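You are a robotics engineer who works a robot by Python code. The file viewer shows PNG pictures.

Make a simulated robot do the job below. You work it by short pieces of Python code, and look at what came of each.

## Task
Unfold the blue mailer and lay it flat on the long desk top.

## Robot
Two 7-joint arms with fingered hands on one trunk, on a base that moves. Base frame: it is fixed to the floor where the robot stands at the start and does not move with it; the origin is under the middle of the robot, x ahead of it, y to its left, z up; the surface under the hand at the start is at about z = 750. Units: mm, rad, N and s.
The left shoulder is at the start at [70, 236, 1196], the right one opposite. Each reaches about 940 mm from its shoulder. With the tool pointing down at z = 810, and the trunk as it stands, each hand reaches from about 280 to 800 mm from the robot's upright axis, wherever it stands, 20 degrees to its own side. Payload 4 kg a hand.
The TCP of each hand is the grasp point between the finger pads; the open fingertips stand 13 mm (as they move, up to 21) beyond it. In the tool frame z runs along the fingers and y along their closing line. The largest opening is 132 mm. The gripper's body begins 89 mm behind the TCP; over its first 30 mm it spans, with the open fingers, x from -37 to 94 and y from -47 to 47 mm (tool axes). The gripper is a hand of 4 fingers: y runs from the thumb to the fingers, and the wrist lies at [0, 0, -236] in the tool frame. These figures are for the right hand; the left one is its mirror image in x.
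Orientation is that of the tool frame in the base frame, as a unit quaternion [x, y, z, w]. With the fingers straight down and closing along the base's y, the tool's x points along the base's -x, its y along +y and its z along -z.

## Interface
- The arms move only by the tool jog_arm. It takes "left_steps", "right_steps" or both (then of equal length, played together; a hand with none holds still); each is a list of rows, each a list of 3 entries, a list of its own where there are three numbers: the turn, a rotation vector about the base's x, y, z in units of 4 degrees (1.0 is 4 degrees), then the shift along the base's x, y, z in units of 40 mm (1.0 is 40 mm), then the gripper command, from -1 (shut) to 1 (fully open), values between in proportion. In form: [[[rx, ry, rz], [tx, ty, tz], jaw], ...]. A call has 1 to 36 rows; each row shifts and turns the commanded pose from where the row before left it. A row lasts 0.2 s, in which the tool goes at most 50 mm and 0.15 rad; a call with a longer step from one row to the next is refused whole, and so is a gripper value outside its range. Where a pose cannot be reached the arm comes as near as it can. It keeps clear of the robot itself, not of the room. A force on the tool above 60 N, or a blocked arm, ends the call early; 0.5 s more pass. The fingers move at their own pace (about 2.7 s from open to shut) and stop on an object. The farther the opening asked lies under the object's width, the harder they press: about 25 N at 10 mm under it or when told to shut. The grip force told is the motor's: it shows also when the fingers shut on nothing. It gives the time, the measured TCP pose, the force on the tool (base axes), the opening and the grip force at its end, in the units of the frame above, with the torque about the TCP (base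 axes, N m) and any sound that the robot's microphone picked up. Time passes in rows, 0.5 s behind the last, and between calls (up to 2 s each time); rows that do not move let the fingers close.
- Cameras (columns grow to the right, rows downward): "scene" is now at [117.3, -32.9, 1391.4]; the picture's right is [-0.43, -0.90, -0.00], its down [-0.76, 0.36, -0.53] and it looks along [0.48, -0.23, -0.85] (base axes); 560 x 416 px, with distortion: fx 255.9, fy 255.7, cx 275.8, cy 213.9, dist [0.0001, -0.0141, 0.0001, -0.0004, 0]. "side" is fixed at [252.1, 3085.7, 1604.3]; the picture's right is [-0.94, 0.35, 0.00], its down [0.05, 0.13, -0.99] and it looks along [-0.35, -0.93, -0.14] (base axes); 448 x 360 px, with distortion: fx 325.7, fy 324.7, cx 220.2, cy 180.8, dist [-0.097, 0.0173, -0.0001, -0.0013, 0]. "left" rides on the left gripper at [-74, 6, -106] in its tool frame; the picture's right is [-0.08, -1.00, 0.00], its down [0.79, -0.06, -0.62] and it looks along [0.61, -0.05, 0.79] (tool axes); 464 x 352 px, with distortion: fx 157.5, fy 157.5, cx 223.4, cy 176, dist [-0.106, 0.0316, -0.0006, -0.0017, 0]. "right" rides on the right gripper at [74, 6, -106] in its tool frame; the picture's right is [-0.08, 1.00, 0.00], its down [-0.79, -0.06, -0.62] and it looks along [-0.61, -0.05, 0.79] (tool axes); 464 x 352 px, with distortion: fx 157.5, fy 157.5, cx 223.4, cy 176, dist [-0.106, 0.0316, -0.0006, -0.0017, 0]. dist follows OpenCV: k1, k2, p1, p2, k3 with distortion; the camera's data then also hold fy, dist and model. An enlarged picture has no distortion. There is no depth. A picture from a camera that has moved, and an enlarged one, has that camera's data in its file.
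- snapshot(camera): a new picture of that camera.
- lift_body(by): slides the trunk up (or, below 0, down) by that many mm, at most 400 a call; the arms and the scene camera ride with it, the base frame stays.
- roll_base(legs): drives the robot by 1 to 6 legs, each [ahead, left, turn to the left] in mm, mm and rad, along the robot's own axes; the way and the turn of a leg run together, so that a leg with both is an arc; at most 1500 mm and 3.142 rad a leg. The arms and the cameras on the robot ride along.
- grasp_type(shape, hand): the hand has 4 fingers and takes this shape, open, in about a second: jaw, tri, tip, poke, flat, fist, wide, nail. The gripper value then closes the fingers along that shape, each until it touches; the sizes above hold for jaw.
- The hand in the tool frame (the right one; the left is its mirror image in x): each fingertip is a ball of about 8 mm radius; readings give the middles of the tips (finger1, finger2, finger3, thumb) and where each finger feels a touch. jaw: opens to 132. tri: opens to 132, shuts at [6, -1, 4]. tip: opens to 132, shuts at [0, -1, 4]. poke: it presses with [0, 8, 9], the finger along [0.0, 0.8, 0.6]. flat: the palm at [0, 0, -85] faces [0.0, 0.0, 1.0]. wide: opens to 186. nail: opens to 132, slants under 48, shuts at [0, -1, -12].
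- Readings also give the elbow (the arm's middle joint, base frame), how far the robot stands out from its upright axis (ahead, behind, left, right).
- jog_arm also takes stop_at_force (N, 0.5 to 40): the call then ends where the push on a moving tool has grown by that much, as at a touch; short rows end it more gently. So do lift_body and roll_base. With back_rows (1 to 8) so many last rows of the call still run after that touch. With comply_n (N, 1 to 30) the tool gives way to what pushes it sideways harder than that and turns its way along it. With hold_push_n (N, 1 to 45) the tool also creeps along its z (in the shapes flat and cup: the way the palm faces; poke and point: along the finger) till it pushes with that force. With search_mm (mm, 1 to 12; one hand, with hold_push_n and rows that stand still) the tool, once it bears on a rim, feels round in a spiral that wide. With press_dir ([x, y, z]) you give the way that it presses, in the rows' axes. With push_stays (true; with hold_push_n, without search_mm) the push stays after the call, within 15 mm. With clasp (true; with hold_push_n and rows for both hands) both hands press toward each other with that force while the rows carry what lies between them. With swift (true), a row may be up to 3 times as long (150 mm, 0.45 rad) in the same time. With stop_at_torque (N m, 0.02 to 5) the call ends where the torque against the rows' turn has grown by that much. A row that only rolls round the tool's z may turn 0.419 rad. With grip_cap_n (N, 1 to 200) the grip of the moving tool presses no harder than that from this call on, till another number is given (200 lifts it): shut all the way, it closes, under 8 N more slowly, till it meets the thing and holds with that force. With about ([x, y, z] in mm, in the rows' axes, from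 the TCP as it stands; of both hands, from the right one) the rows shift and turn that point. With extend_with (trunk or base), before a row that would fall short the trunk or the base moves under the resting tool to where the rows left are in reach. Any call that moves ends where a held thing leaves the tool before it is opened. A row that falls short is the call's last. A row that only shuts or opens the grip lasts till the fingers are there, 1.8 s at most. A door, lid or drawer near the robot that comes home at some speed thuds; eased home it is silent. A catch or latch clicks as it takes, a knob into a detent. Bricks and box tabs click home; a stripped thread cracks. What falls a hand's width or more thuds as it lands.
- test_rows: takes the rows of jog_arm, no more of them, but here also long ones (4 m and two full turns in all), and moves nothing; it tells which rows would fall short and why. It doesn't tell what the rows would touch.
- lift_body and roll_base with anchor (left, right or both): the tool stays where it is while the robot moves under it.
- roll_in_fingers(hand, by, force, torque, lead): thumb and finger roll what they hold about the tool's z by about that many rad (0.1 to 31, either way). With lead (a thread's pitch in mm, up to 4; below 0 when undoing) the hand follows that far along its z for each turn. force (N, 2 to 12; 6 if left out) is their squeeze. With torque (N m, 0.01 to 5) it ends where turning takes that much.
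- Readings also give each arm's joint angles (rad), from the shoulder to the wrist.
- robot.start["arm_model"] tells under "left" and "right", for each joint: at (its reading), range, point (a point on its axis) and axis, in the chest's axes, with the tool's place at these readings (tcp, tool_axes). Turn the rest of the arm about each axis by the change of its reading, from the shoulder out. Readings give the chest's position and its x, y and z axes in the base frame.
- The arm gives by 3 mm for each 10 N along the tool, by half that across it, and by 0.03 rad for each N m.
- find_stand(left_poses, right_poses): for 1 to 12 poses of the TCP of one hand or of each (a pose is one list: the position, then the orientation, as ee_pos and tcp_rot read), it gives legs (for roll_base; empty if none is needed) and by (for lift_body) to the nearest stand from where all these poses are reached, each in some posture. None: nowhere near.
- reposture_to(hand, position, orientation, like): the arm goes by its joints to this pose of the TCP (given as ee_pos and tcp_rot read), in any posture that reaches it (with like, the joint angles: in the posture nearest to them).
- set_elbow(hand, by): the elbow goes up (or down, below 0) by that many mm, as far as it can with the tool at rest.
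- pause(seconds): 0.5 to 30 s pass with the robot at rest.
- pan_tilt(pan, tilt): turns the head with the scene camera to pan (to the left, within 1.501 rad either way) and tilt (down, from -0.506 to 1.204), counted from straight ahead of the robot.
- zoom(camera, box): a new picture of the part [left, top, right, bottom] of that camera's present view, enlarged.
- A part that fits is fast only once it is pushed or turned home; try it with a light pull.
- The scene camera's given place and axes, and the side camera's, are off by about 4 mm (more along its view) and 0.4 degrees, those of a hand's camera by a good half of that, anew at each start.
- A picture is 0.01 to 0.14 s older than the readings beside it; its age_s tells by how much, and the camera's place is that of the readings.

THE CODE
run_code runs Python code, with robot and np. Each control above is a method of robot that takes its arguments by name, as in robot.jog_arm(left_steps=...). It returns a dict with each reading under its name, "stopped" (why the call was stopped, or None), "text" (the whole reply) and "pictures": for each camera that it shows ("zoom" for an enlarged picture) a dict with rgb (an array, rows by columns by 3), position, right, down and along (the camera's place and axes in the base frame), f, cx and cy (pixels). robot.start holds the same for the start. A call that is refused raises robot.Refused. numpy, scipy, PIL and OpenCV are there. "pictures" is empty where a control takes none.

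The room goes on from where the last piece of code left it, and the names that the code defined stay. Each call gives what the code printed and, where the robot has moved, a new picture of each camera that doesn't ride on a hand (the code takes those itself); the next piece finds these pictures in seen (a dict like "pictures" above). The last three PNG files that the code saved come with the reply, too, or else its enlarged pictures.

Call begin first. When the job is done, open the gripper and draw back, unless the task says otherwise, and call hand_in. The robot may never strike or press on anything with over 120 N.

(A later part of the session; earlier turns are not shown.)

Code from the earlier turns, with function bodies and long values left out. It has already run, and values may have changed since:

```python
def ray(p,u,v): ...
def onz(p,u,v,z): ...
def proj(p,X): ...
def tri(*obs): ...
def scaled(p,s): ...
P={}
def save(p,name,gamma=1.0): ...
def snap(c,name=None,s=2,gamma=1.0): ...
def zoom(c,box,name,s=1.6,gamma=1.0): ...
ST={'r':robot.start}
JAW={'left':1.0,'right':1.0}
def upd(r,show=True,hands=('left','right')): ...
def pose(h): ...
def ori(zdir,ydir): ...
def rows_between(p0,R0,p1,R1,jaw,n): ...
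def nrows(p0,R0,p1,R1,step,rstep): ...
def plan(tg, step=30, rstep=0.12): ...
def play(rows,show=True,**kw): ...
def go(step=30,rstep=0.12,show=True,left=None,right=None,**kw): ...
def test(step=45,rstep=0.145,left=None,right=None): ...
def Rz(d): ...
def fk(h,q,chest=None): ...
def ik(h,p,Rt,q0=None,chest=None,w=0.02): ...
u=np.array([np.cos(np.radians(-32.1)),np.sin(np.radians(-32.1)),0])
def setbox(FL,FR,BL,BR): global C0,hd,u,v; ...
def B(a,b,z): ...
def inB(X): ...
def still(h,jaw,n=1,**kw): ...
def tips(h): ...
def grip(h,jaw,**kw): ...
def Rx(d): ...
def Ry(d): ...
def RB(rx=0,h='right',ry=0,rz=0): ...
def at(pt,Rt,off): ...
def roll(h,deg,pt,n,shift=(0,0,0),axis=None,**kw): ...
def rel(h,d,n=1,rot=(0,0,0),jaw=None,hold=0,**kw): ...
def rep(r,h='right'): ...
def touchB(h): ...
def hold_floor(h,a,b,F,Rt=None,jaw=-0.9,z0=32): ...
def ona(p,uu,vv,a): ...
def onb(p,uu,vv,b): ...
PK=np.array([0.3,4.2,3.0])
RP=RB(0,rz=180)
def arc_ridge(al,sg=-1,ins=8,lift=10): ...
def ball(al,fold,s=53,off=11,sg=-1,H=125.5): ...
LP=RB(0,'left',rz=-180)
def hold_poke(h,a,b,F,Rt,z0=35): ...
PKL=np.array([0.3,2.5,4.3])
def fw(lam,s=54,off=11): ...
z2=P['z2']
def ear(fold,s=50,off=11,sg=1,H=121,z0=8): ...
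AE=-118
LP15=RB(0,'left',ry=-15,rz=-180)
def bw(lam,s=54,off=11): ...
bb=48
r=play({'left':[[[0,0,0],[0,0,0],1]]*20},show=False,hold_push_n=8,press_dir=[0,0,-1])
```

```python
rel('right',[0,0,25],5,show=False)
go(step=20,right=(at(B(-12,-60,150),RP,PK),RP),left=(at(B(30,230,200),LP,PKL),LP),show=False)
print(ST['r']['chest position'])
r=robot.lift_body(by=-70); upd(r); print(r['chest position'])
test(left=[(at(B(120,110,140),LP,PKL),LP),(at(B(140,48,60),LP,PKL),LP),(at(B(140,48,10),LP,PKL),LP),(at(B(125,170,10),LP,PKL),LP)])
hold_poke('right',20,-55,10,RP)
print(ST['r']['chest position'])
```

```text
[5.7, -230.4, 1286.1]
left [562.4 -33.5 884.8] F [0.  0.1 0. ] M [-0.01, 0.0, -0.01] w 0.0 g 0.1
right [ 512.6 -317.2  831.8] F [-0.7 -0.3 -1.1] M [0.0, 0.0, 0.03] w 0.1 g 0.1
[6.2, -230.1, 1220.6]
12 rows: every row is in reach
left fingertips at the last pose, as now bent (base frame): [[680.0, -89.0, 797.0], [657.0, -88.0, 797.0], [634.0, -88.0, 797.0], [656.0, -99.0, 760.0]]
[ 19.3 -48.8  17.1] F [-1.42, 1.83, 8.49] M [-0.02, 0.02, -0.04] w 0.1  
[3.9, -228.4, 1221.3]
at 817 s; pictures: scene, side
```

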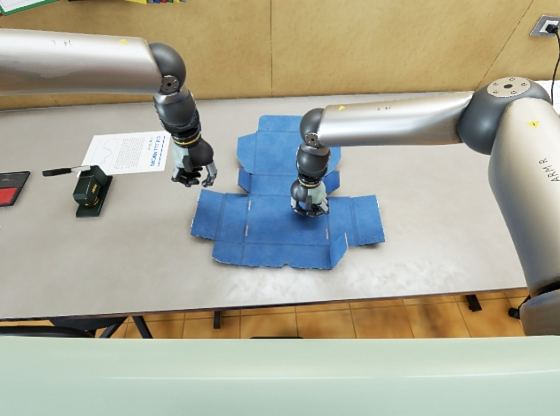

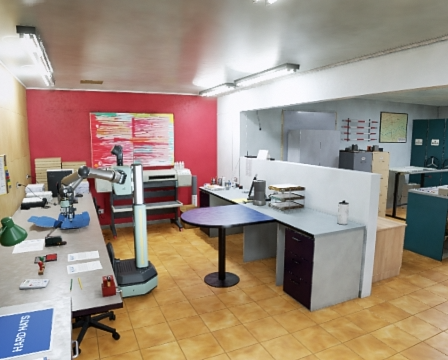

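```python
def PKof(h): return PK if h=='right' else PKL
def press(h,a,b,Rt,F=8,n=20,z0=45,up=45):
    pk=PKof(h)
    go(step=15,show=False,**{h:(at(B(a,b,z0),Rt,pk),Rt)})
    go(step=5,show=False,stop_at_force=4,**{h:(at(B(a,b,14),Rt,pk),Rt)})
    r=play({h:[[[0,0,0],[0,0,0],JAW[h]]]*n},show=False,hold_push_n=F,press_dir=[0,0,-1]); rep(r,h)
    if up: go(step=6,show=False,**{h:(at(B(a,b,up),Rt,pk),Rt)})
def sweep_ear(h,AE,z00=10):
    sg=1 if h=='left' else -1; Rt=LP if h=='left' else RP; pk=PKof(h); H=121 if sg>0 else 123
    go(step=20,show=False,**{h:[(at(B(AE,sg*110,125),Rt,pk),Rt),(at(B(AE,sg*112,66),Rt,pk),Rt)]})
    for fo,z0 in ((65,z00),(45,z00-2),(25,5),(8,4)):
        b,zz=ear(fo,z0=z0,sg=sg,H=H)
        r=go(step=5,show=False,stop_at_force=8,**{h:(at(B(AE,b,zz),Rt,pk),Rt)}); rep(r,h); print('   ',round(b),round(zz),touchB(h))
    press(h,AE,b,Rt,z0=zz,up=50)
go(step=20,left=[(at(B(120,150,140),LP,PKL),LP),(at(B(140,48,120),LP,PKL),LP)],show=False)
press('left',145,48,LP,n=30)
go(step=15,left=(at(B(130,48,125),LP,PKL),LP),show=False)
sweep_ear('left',124)
go(step=20,left=[(at(B(124,170,130),LP,PKL),LP),(at(B(30,260,170),LP,PKL),LP)],show=False)
zoom('scene',[160,100,410,290],'z2',gamma=0.6,s=2)
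zoom('side',[20,185,115,250],'z3',gamma=0.6,s=2)
```

```text
[144.3  43.5  16.5] F [0.32, -0.06, 0.71] M [-0.02, -0.01, 0.0] w 0.0  
[124.  128.7  64.1] F [0.2, -0.3, 0.1] M [0.0, 0.04, -0.01] w 0.0  
    132 60 []
[124.  146.9  54.4] F [-0.7, -0.5, 0.6] M [0.0, -0.03, -0.03] w 0.0  
    149 51 []
[125.5 159.2  42. ] F [-0.9, 0.3, -0.4] M [0.01, 0.02, -0.01] w 0.0  
    162 36 []
[123.  165.6  24.4] F [-0.1, -0.1, 0.1] M [0.03, -0.01, 0.01] w 0.0  
    169 22 [None, None, None, [122.3, 168.7, 8.7]]
[123.8 167.4  16.8] F [-1.52, 0.59, 7.31] M [0.04, 0.05, -0.04] w 0.0
at 849 s; pictures: scene, side, z2.png, z3.png
```

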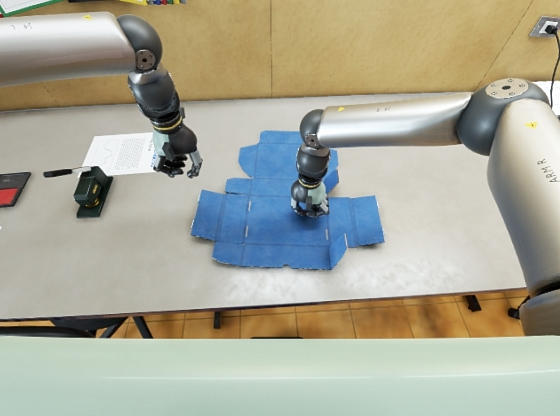

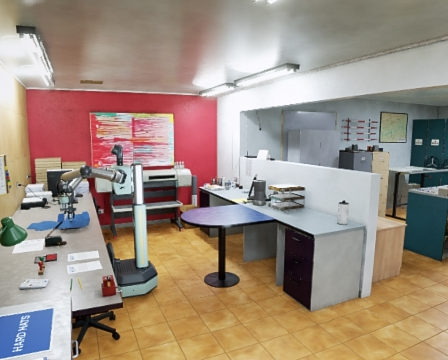

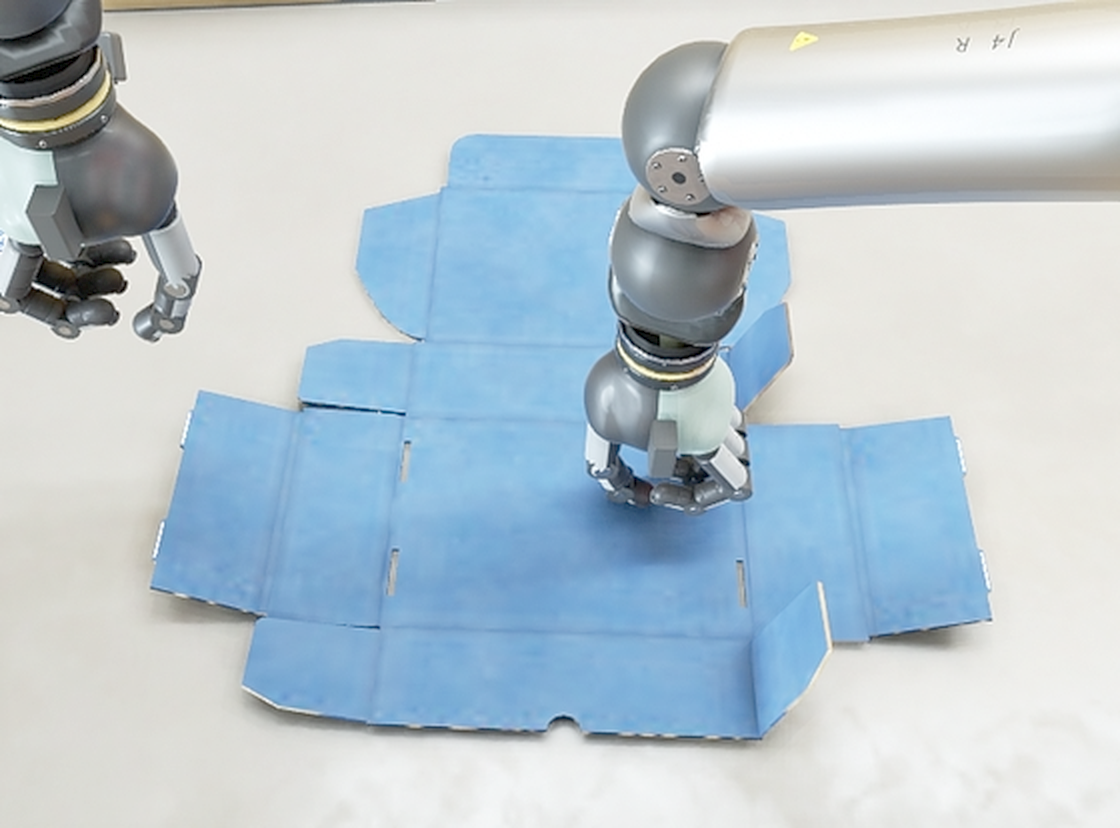

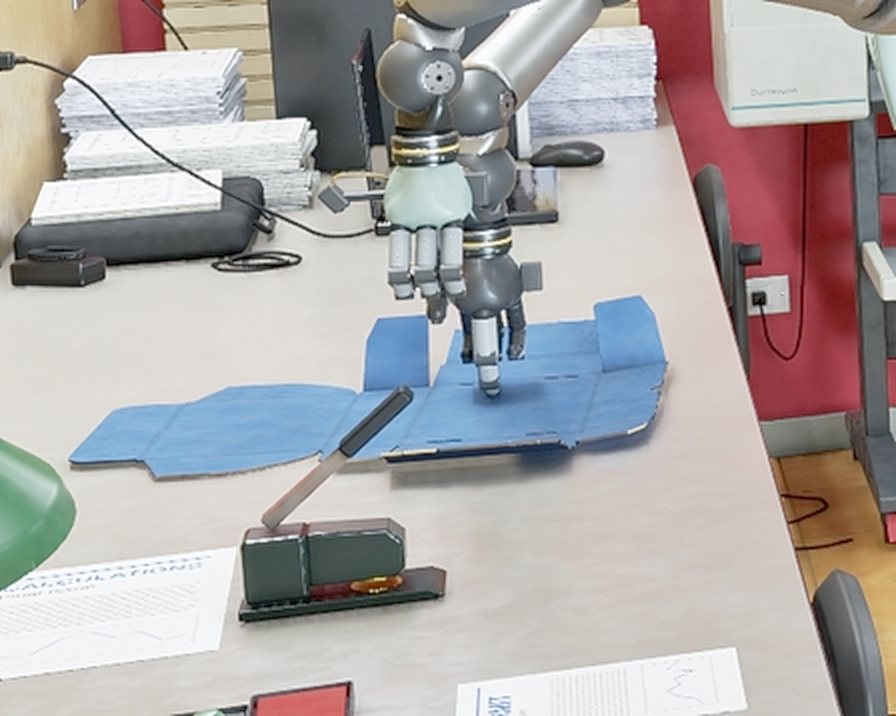

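```python
rel('right',[0,0,25],5,show=False)
go(step=20,right=[(at(B(10,-60,130),RP,PK),RP),(at(B(0,-130,130),RP,PK),RP)],show=False)
go(step=20,left=(at(B(0,55,100),LP,PKL),LP),show=False)
hold_poke('left',0,55,10,LP)
sweep_ear('right',-118)
go(step=20,right=(at(B(-118,-170,125),RP,PK),RP),show=False)
sweep_ear('right',123,z00=6)
go(step=20,right=[(at(B(123,-170,130),RP,PK),RP),(at(B(30,-300,170),RP,PK),RP)],show=False)
zoom('scene',[160,100,410,290],'z2',gamma=0.6,s=2)
zoom('side',[20,185,115,250],'z3',gamma=0.6,s=2)
```

```text
[-0.6 47.9 16.4] F [-0.9, -2.12, 8.04] M [-0.02, 0.0, -0.02] w 0.0  
[-118.4 -129.    61.3] F [-0.7, -0.1, 0.3] M [0.0, 0.03, -0.01] w 0.1  
    -134 60 []
[-117.7 -147.7   55. ] F [-0.1, 1.0, 0.8] M [0.0, 0.02, 0.01] w 0.1  
    -151 51 [None, None, None, [-124.0, -149.6, 40.1]]
[-119.3 -159.    39.8] F [0.0, 0.5, -0.5] M [0.03, 0.0, 0.0] w 0.1  
    -164 36 [None, None, None, [-125.8, -161.5, 24.8]]
[-118.  -166.3   25.1] F [-0.3, -0.8, 0.5] M [0.02, -0.02, 0.0] w 0.1  
    -171 22 [None, None, None, [-124.2, -168.7, 10.1]]
[-119.3 -166.6   16.9] F [-0.75, 0.49, 7.85] M [-0.04, 0.01, -0.01] w 0.1  
[ 122.5 -131.5   60. ] F [0.9, -0.3, -0.8] M [0.02, -0.01, -0.02] w 0.1  
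    -134 56 []
[ 122.9 -146.6   50.1] F [0.5, 1.0, -0.1] M [0.0, 0.0, 0.0] w 0.1  
    -151 47 [None, None, None, [121.0, -151.1, 37.9]]
[ 123.7 -158.4   39.2] F [-0.1, -0.1, -0.2] M [0.01, -0.06, 0.06] w 0.1  
    -164 36 [None, None, None, [120.9, -161.1, 24.3]]
[ 122.1 -168.4   25.1] F [0.3, -0.6, 0.9] M [0.04, -0.01, 0.0] w 0.1  
    -171 22 [None, None, None, [125.9, -171.9, 11.3]]
[ 122.9 -166.2   17.9] F [-1.38, 0.9, 7.9] M [-0.06, 0.03, 0.02] w 0.1
at 899 s; pictures: scene, side, z2.png, z3.png
```

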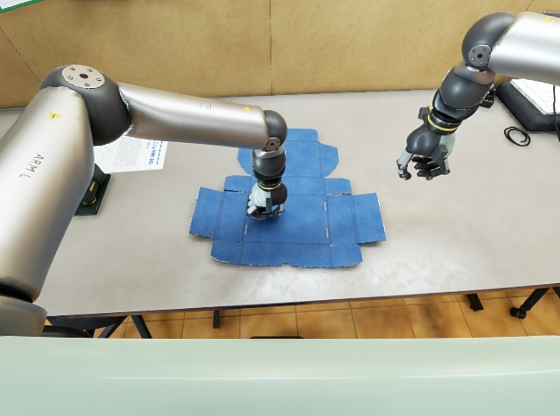

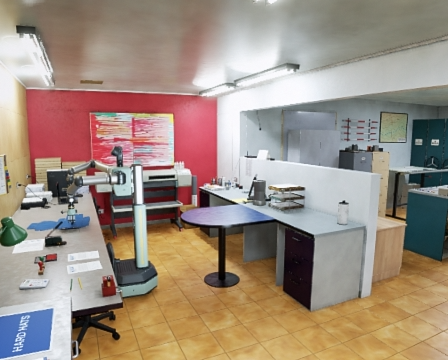

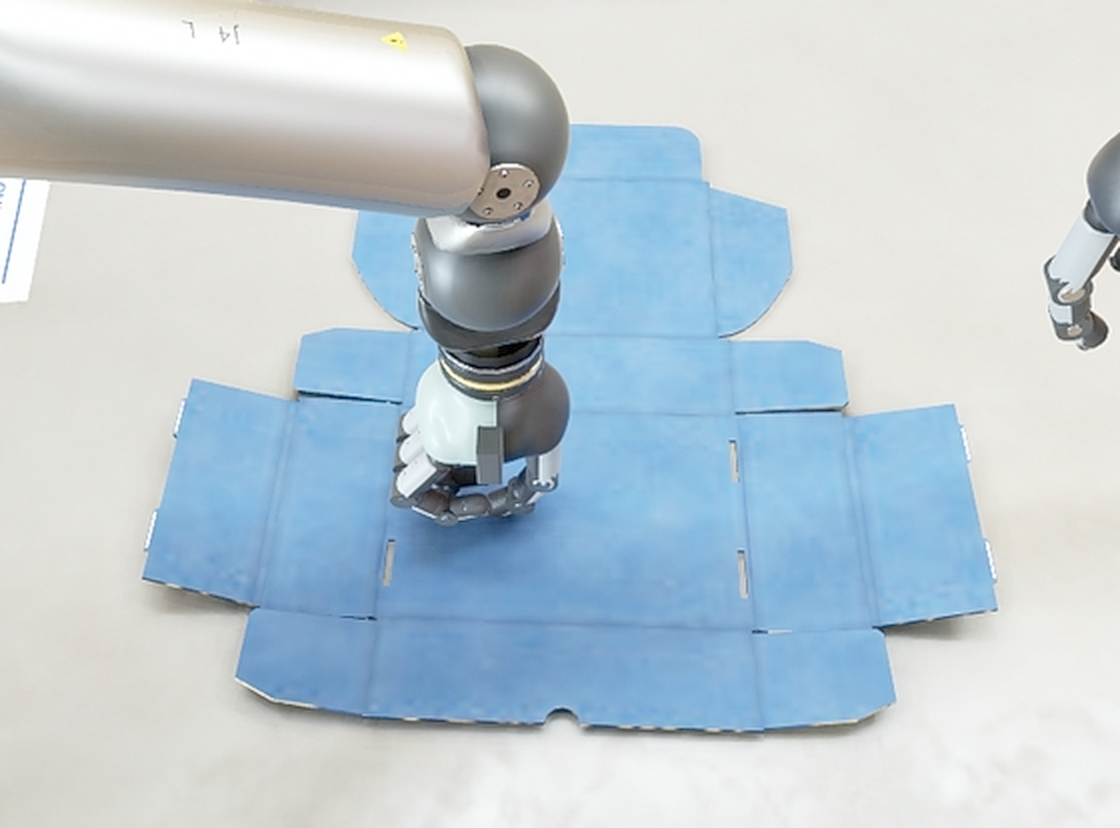

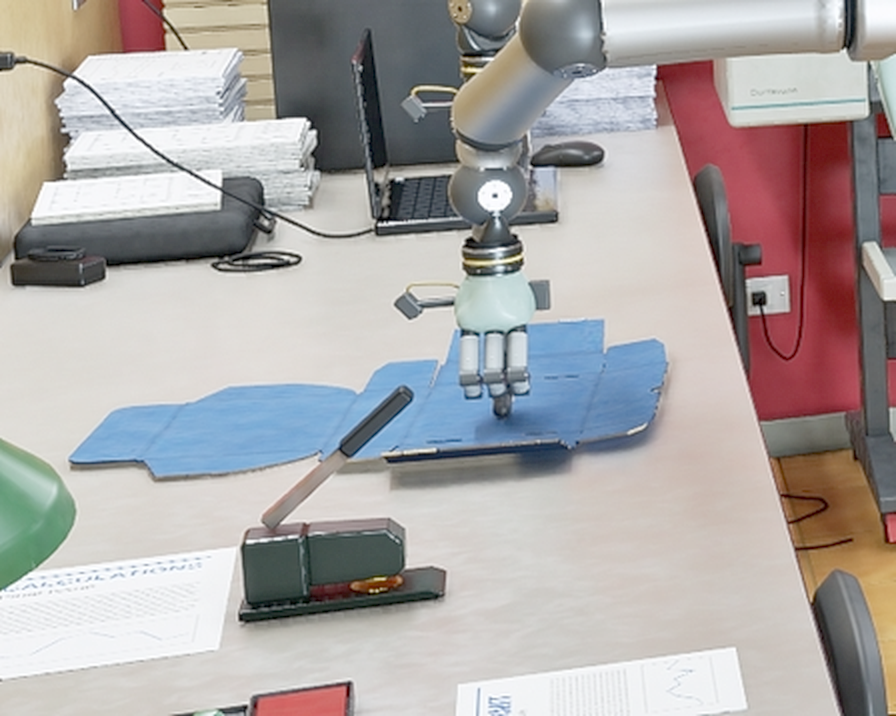

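```python
def meas_side(p,pts,a0=None):
    h=inB(onz(p,*pts[0],754)); a0=h[0] if a0 is None else a0
    o=ona(p,*pts[1],a0); r_=ona(p,*pts[2],a0+5); e=ona(p,*pts[3],a0+5)
    print('hinge',h,'outer',o,'ridge',r_,'edge',e,'outer deg %.1f inner deg %.1f'%(np.degrees(np.arctan2(o[2]-h[2],abs(o[1]-h[1]))),np.degrees(np.arctan2(e[2]-r_[2],abs(e[1]-r_[1])))))
zoom('scene',[315,185,395,255],'z1',gamma=0.6,s=2)
go(step=20,right=(at(B(-55,-215,60),RP,PK),RP),show=False)
press('right',-55,-215,RP,F=20,n=8,up=0)
r=play({'right':[[[0,0,0],(u*4/40).tolist(),1]]*28},show=False,hold_push_n=20,press_dir=[0,0,-1]); rep(r)
rel('right',[0,0,40],6,show=False)
go(step=20,right=(at(B(30,-300,170),RP,PK),RP),show=False)
zoom('scene',[315,185,395,255],'z2',gamma=0.6,s=2)
```

```text
[ -55.3 -208.2   16.7] F [-1.88, 3.25, 17.78] M [-0.11, 0.06, 0.0] w 0.1  
[  53.3 -209.6   14.6] F [-9.5, -1.2, 20.4] M [-0.1, 0.11, -0.04] w 0.1
at 916 s; pictures: scene, side, z1.png, z2.png
```

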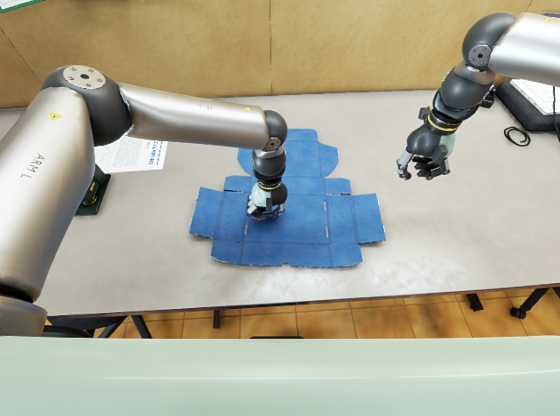

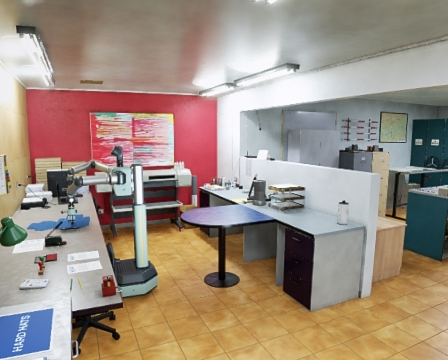

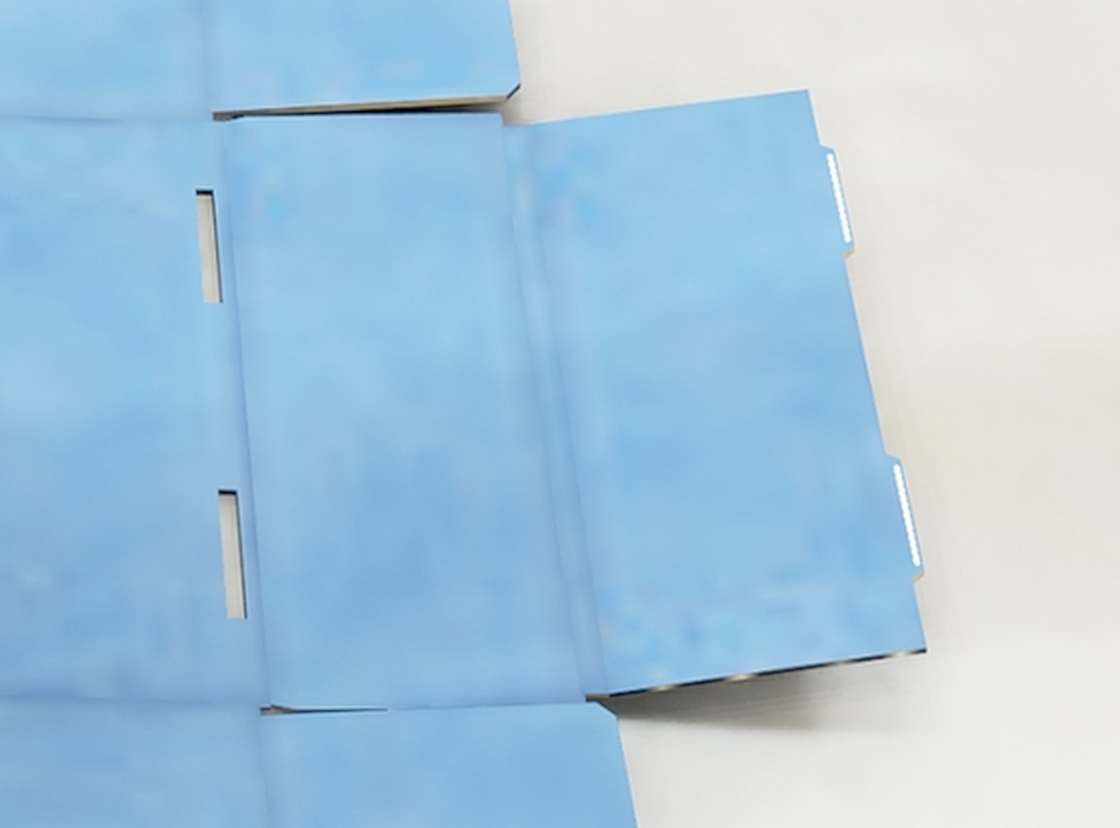

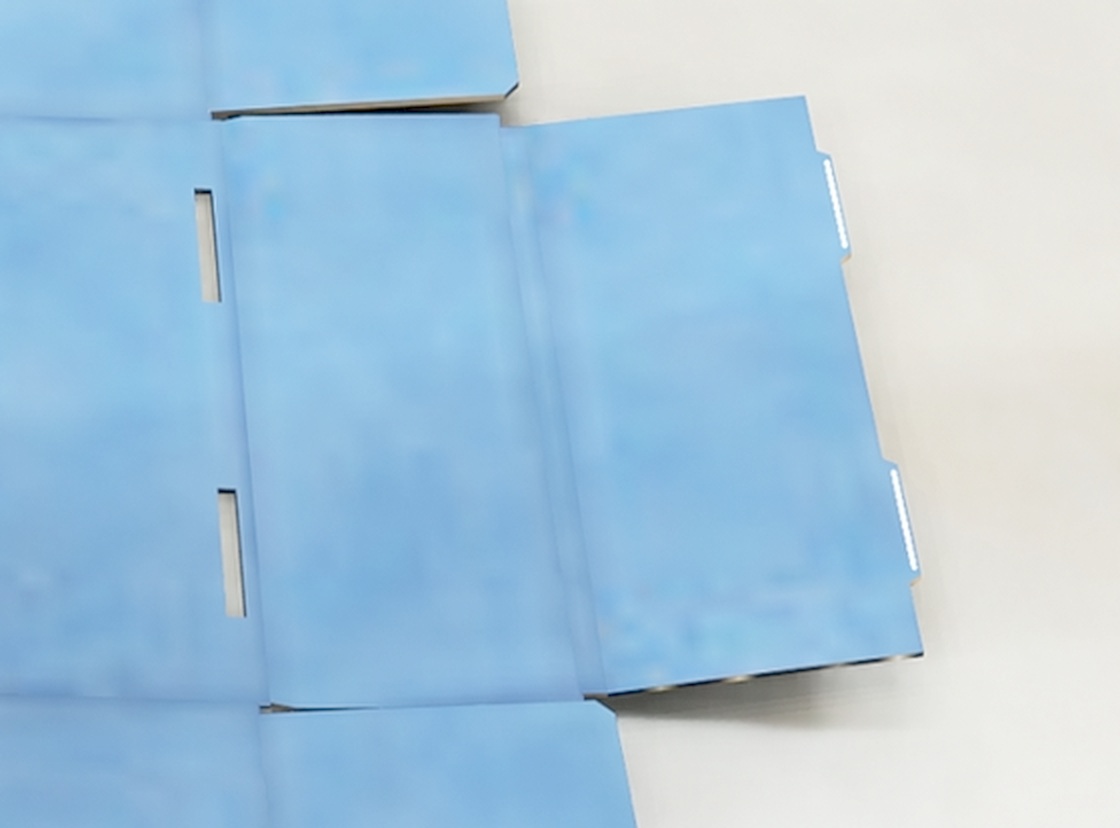

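```python
meas_side(P['z2'],[(272,706),(584,698),(608,692),(923,652)])
rel('left',[0,0,25],5,show=False)
hold_poke('left',0,10,15,LP)
r=robot.grasp_type(shape='jaw',hand='right'); upd(r,False); JAW['right']=1
grip('right',-0.35)
ft=np.array(ST['r']['right_fingertips']); f2=np.array([0,ft[:3,1].mean(),ft[:3,2].mean()]); print(ft)
def RT(th,h='right'): return RB(th,'right',rz=180) if h=='right' else RB(-th,'left',rz=-180)
test(right=[(at(B(0,-300,60),RT(28),f2),RT(28)),(at(B(0,-265,13),RT(28),f2),RT(28)),(at(B(0,-200,115),RT(20),f2),RT(20)),(at(B(0,-215,95),RT(65),f2),RT(65))])
go(step=15,right=[(at(B(0,-300,70),RT(28),f2),RT(28)),(at(B(0,-292,25),RT(28),f2),RT(28))])
print(np.array([inB(t) for t in tips('right')]))
snap('right',gamma=0.7)
```

```text
hinge [ -85. -126.    4.] outer [ -85.  -197.7   12.8] ridge [ -80.  -205.9    6.1] edge [ -80.  -271.4   31.2] outer deg 7.0 inner deg 20.9
[ 2.2  4.9 15.5] F [-1.61, -3.23, 12.99] M [0.06, 0.06, 0.02] w 0.0  
right [ 548.  -558.9  921.7] F [ 0.2 -0.3  0. ] M [0.04, 0.02, 0.0] w 42.4 g 0.1
  left_touch [None, None, None, [1.1, 3.2, 13.6]]
[[ 22.7  29.7   5.1]
 [ -0.2  30.4   4.9]
 [-22.5  28.4   4.8]
 [  0.6 -30.5   3.7]]
15 rows: every row is in reach
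right fingertips at the last pose, as now bent (base frame): [[542.0, -477.0, 845.0], [519.0, -476.0, 844.0], [496.0, -475.0, 845.0], [520.0, -451.0, 900.0]]
right [ 518.9 -528.8  795.6] F [ 0.   0.1 -0.9] M [0.01, -0.02, 0.03] w 42.4 g 0.0
  left_touch [None, None, None, [1.2, 4.2, 14.8]]
[[  23.5 -291.    27. ]
 [   0.6 -291.8   26.9]
 [ -21.6 -291.4   27.6]
 [   1.4 -238.6   56.7]]
at 930 s; pictures: scene, side, right.png
```

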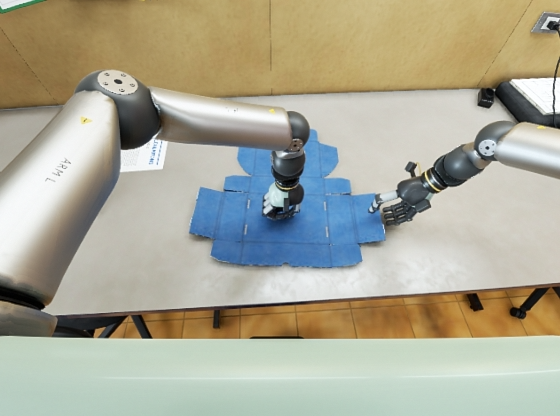

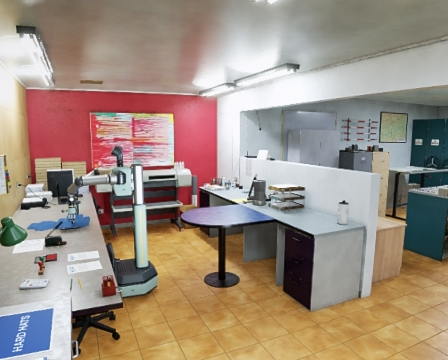

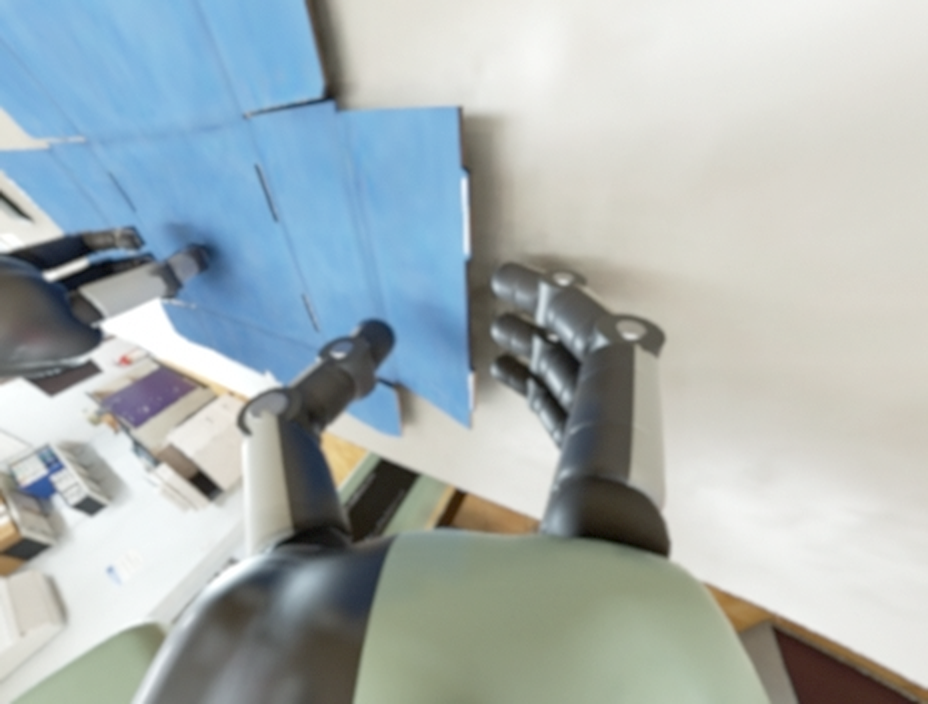

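```python
go(step=3,right=(at(B(0,-288,14.5),RT(28),f2),RT(28)),stop_at_force=2)
go(step=4,right=(at(B(0,-257,14.5),RT(28),f2),RT(28)),stop_at_force=3)
print(np.array([inB(t) for t in tips('right')]),touchB('right'))
for el,th in ((14,28),(26,27),(38,25),(48,22),(54,20)):
    b=-(126+131*np.cos(np.radians(el))); zz=4+131*np.sin(np.radians(el))
    r=go(step=6,right=(at(B(0,b,zz),RT(th),f2),RT(th)),stop_at_force=5,show=False); rep(r); print('   ',inB(tips('right')[1]),touchB('right'))
zoom('scene',[310,165,400,255],'z2',gamma=0.6,s=2)
snap('right',gamma=0.7)
```

```text
right [ 517.3 -524.8  781.4] F [-0.1  0.8  0.2] M [-0.01, -0.03, -0.01] w 42.4 g 0.1
  left_touch [None, None, None, [1.2, 3.1, 13.4]]
right [ 519.3 -495.7  782.5] F [ 0.3  0.3 -0.6] M [-0.02, 0.03, -0.01] w 42.4 g 0.0
  left_touch [None, None, None, [0.9, 4.2, 14.2]]
[[  22.8 -258.3   14.2]
 [  -0.1 -258.9   14.1]
 [ -22.3 -258.3   14.7]
 [   1.1 -205.4   43.3]] []
[   0.9 -229.9   54.8] F [0.6, -0.9, -0.1] M [0.0, 0.02, 0.06] w 42.4  
    [   0.8 -254.5   36.2] []
[  -1.1 -219.6   77.7] F [-0.3, 0.0, -0.2] M [-0.02, -0.01, 0.04] w 42.4  
    [  -1.2 -244.4   59.5] []
[   0.3 -205.7  102.4] F [-0.9, -0.3, -0.4] M [0.03, 0.01, 0.0] w 42.8  
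    [   0.1 -231.2   85.2] []
[  -1.3 -187.3  117.2] F [-1.3, -0.2, -0.4] M [-0.02, 0.03, -0.01] w 42.8  
    [  -1.5 -213.6  101.3] []
[   1.1 -176.6  126. ] F [-0.6, -1.4, 0.4] M [0.0, 0.03, 0.02] w 42.9  
    [   0.9 -203.5  110.9] []
at 941 s; pictures: scene, side, z2.png, right.png
```

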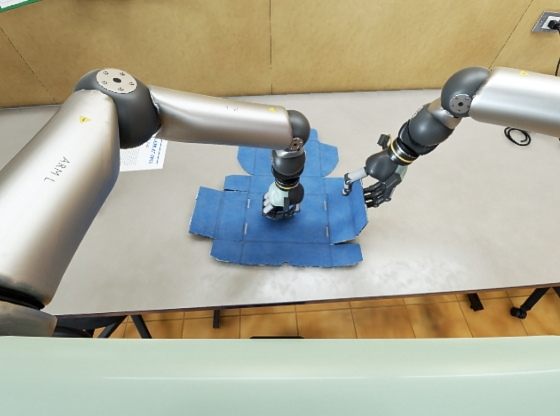

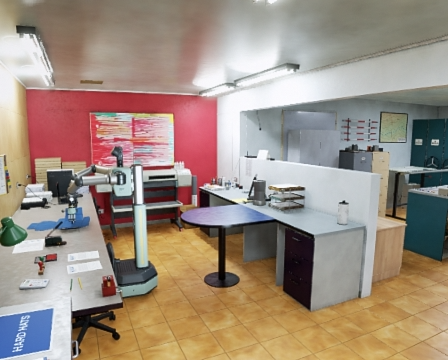

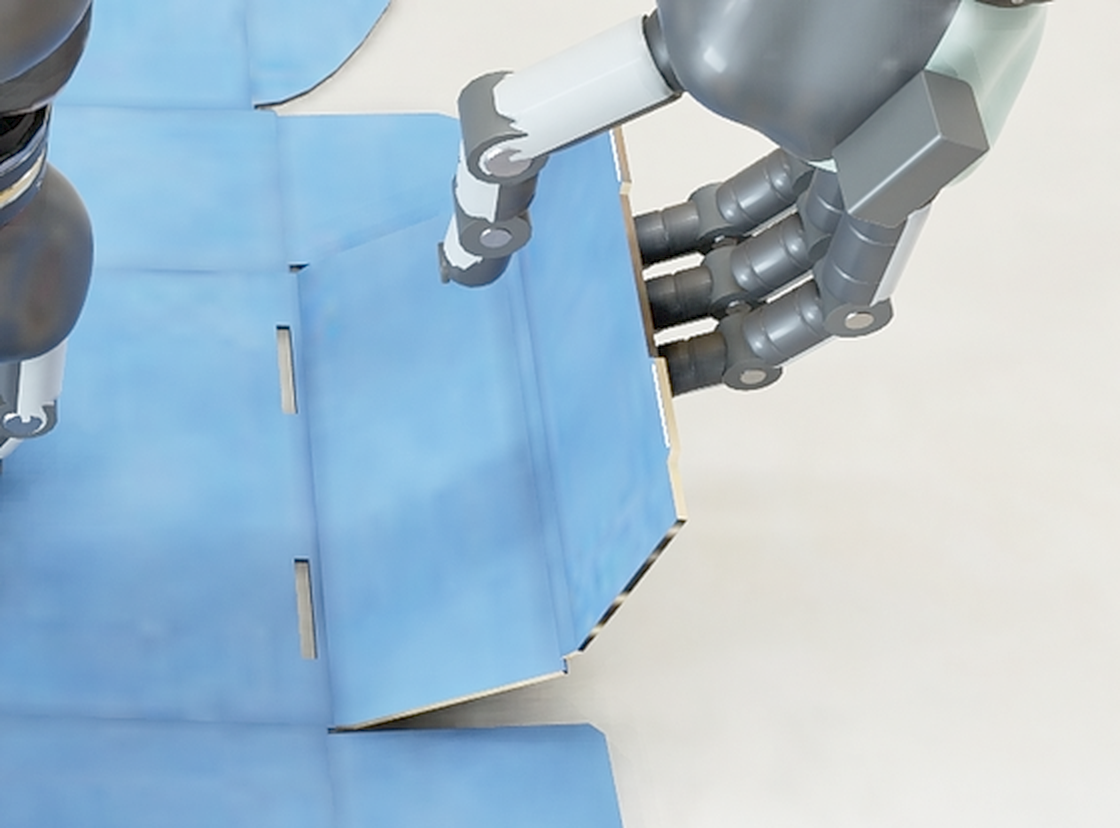

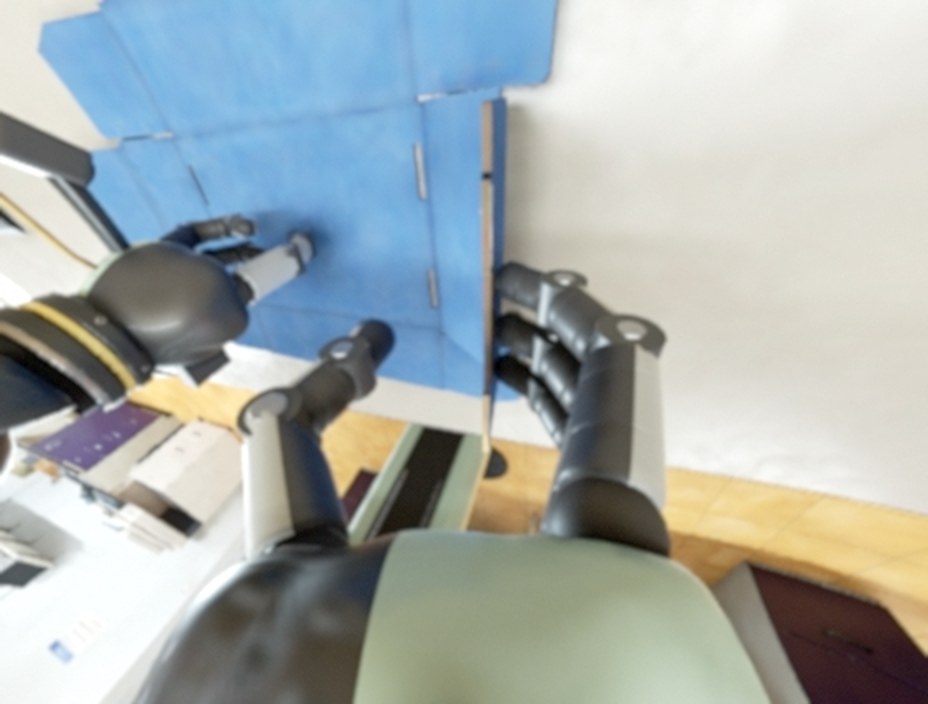

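```python
z2=P['z2']
meas_side(z2,[(335,730),(565,671),(582,652),(683,519)])
p,Rt=pose('right')
d=Rt.apply([0,1,0])*21+Rt.apply([0,0,1])*0
rows=[[[0,0,0],(d/5/40).tolist(),j] for j in (-0.47,-0.6,-0.72,-0.85,-1)]
play({'right':rows},grip_cap_n=200)
grip('right',-1)
print(np.array([inB(t) for t in tips('right')]))
zoom('scene',[310,165,400,255],'z2',gamma=0.6,s=2)
snap('right',gamma=0.7)
```

```text
hinge [ -85.5 -125.3    4. ] outer [ -85.5 -184.    46.8] ridge [ -80.5 -188.9   49.3] edge [ -80.5 -195.2  124.9] outer deg 36.1 inner deg 85.3
right [ 521.3 -458.4  867.4] F [-0.5 -0.1 -0.8] M [0.0, -0.01, -0.01] w 7.2 g 0.1
  left_touch [None, None, None, [1.7, 3.8, 13.2]]
right [ 521.4 -458.6  867.7] F [-0.5 -2.2  0.2] M [-0.13, -0.01, -0.02] w 0.7 g 24.6
  left_touch [None, None, None, [0.8, 3.8, 14.5]]
  right_touch [[23.0, 2.5, 5.5], [-0.5, 2.0, 6.5], [-23.0, 0.9, 5.8], [0.3, -2.8, 0.6]]
[[  24.2 -202.2  110.3]
 [   1.1 -201.6  110.5]
 [ -21.8 -201.7  111.4]
 [   1.5 -187.4  118.2]]
at 944 s; pictures: scene, side, z2.png, right.png
```

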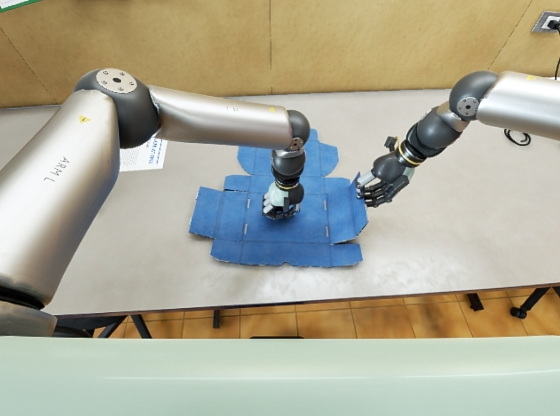

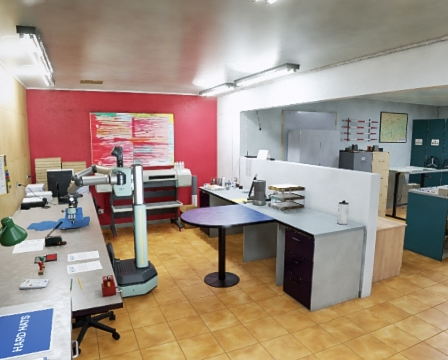

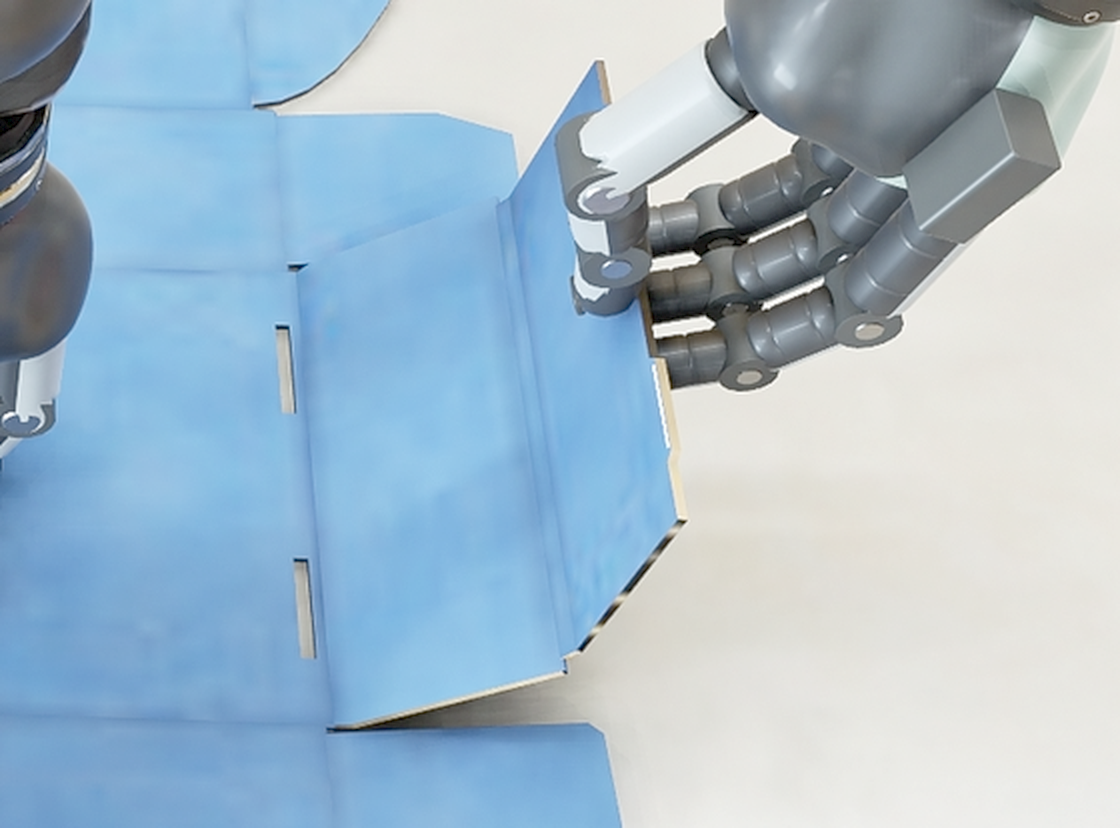

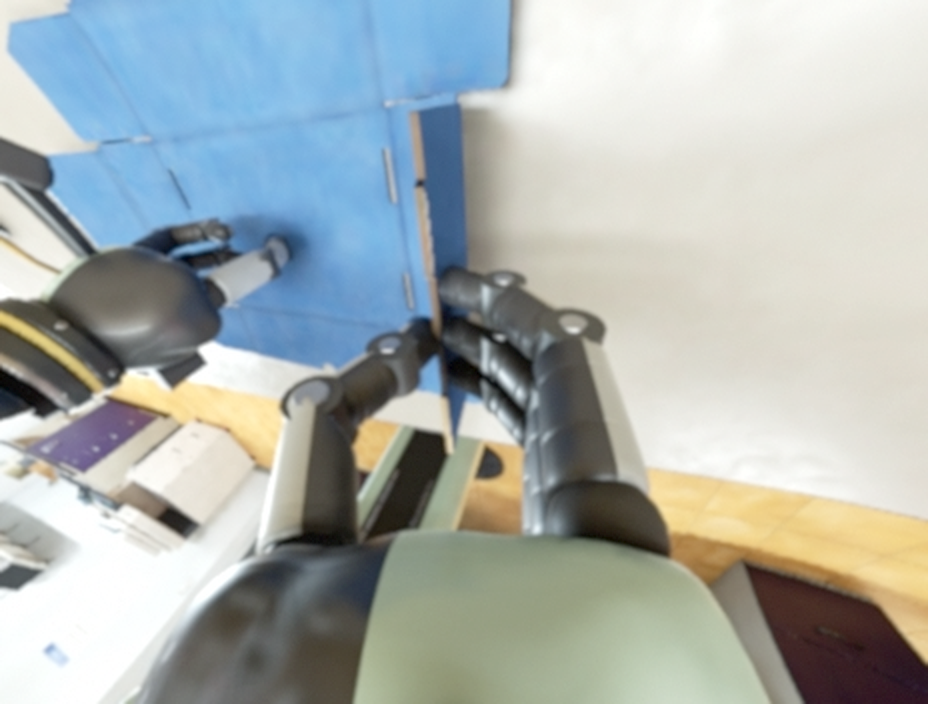

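```python
grip('right',-0.82)
rel('right',[0,1,-11],4,show=False)
grip('right',-1)
print(np.array([inB(t) for t in tips('right')]))
Hr=B(0,-126,4)
r=roll('right',-17,Hr,8,show=False); r=still('right',-1,3,show=False); rep(r)
print(np.array([inB(t) for t in tips('right')]))
zoom('scene',[305,165,395,255],'z2',gamma=0.6,s=2)
```

```text
right [ 521.5 -458.1  867.4] F [-0.3 -0.5  0.6] M [-0.04, 0.02, -0.01] w 11.1 g 0.1
  left_touch [None, None, None, [0.5, 3.9, 14.0]]
right [ 521.5 -457.9  857. ] F [-1.1 -3.3  1. ] M [-0.14, -0.03, -0.08] w 0.1 g 25.0
  left_touch [None, None, None, [1.2, 3.8, 14.3]]
  right_touch [[23.5, 1.7, 6.1], [0.0, 0.9, 6.1], [-23.9, 0.9, 5.8], [0.0, -2.5, 1.3]]
[[  23.7 -200.6   99.4]
 [   1.9 -201.2  100.2]
 [ -22.1 -201.6  100.3]
 [   1.3 -187.1  107. ]]
[  -0.2 -163.5  123.2] F [0.68, -2.61, 1.63] M [-0.14, -0.05, -0.07] w 0.1  
[[  22.4 -170.3  117.8]
 [   0.4 -170.1  118.1]
 [ -23.6 -170.6  118.3]
 [  -0.3 -154.6  120.6]]
at 952 s; pictures: scene, side, z2.png
```

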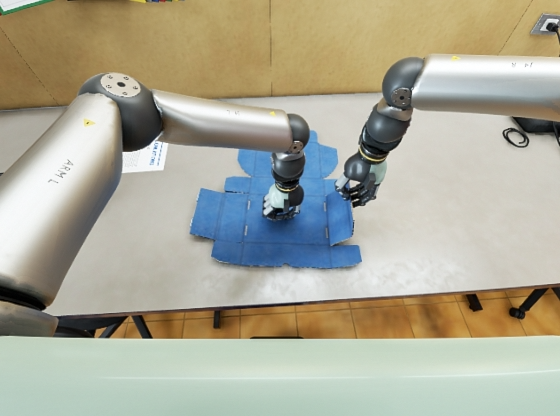

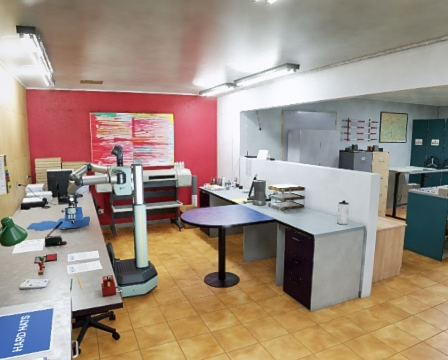

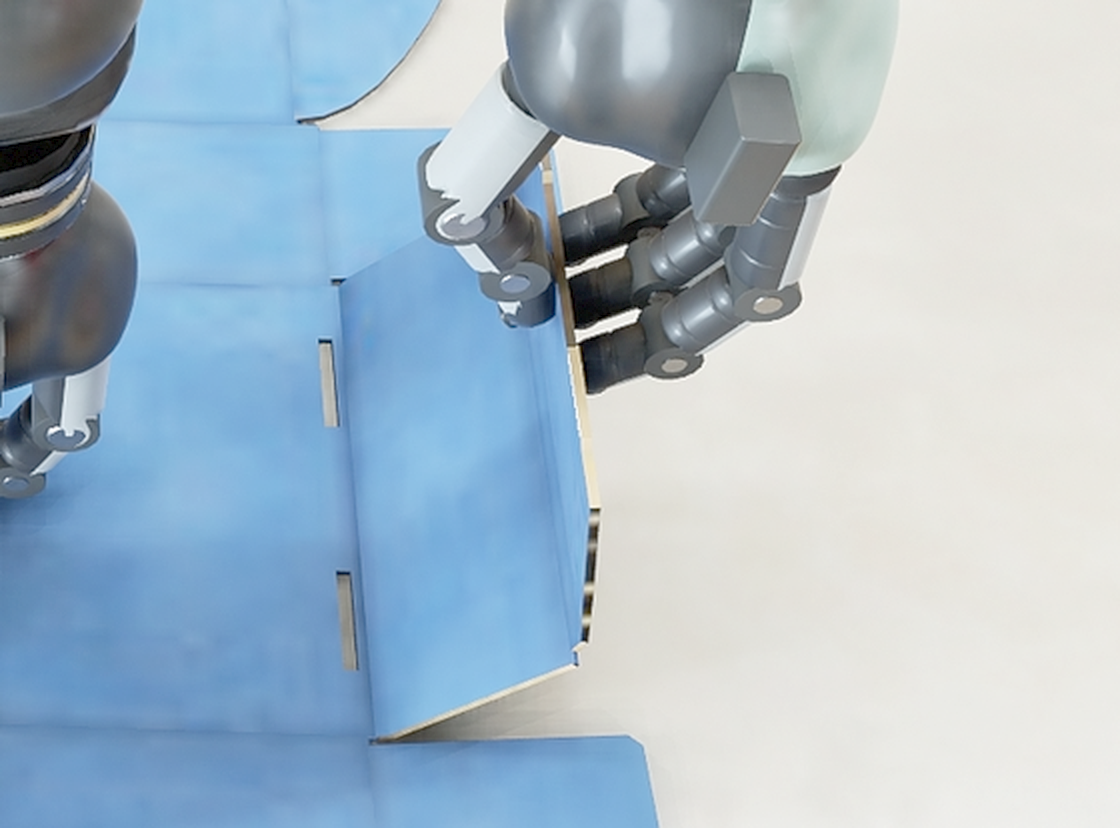

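```python
z2=P['z2']
meas_side(z2,[(378,741),(577,663),(585,642),(594,509)])
h=inB(onz(z2,378,741,754)); o=ona(z2,577,663,h[0]); print(np.hypot(o[1]-h[1],o[2]-h[2]))
r_=ona(z2,585,642,h[0]+5)
piv=B(0,(o[1]+r_[1])/2,(o[2]+r_[2])/2+1); print(inB(piv))
for k in range(4):
    r=roll('right',12,piv,4,show=False,stop_at_force=12); r=still('right',-1,3,show=False); rep(r); print('    ',inB(tips('right')[1]),inB(tips('right')[3]),r.get('left_mean force'))
    if np.linalg.norm(r['right_mean force'])>12: break
zoom('scene',[305,165,395,255],'z2',gamma=0.6,s=2)
```

```text
hinge [ -85.4 -125.9    4. ] outer [ -85.4 -173.3   58.9] ridge [ -80.4 -175.3   62.5] edge [ -80.4 -159.2  136. ] outer deg 49.2 inner deg 77.6
72.57816926713073
[  -0.  -174.3   61.7]
[   1.6 -174.8  124. ] F [1.65, -2.73, 1.74] M [-0.14, -0.02, -0.06] w 0.1  
     [   2.2 -180.2  117.7] [   1.5 -165.6  123.3] [-2.08, 0.16, 15.7]
[   1.2 -188.8  122.7] F [1.14, -2.02, 1.35] M [-0.11, -0.02, -0.07] w 0.1  
     [   1.6 -191.7  115.7] [   1.1 -179.7  123.9] [-1.99, 0.04, 15.26]
[   1.3 -200.5  117.5] F [0.83, -2.01, -0.01] M [-0.12, 0.0, -0.02] w 0.1  
     [   1.7 -201.9  110.1] [   1.2 -191.8  120.6] [-2.08, 0.18, 15.22]
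[   1.  -211.3  109.5] F [-1.47, -0.64, -1.44] M [-0.09, 0.0, -0.04] w 0.1  
     [   1.4 -211.1  102. ] [   0.9 -203.4  114.3] [-2.0, 0.44, 15.53]
at 961 s; pictures: scene, side, z2.png
```

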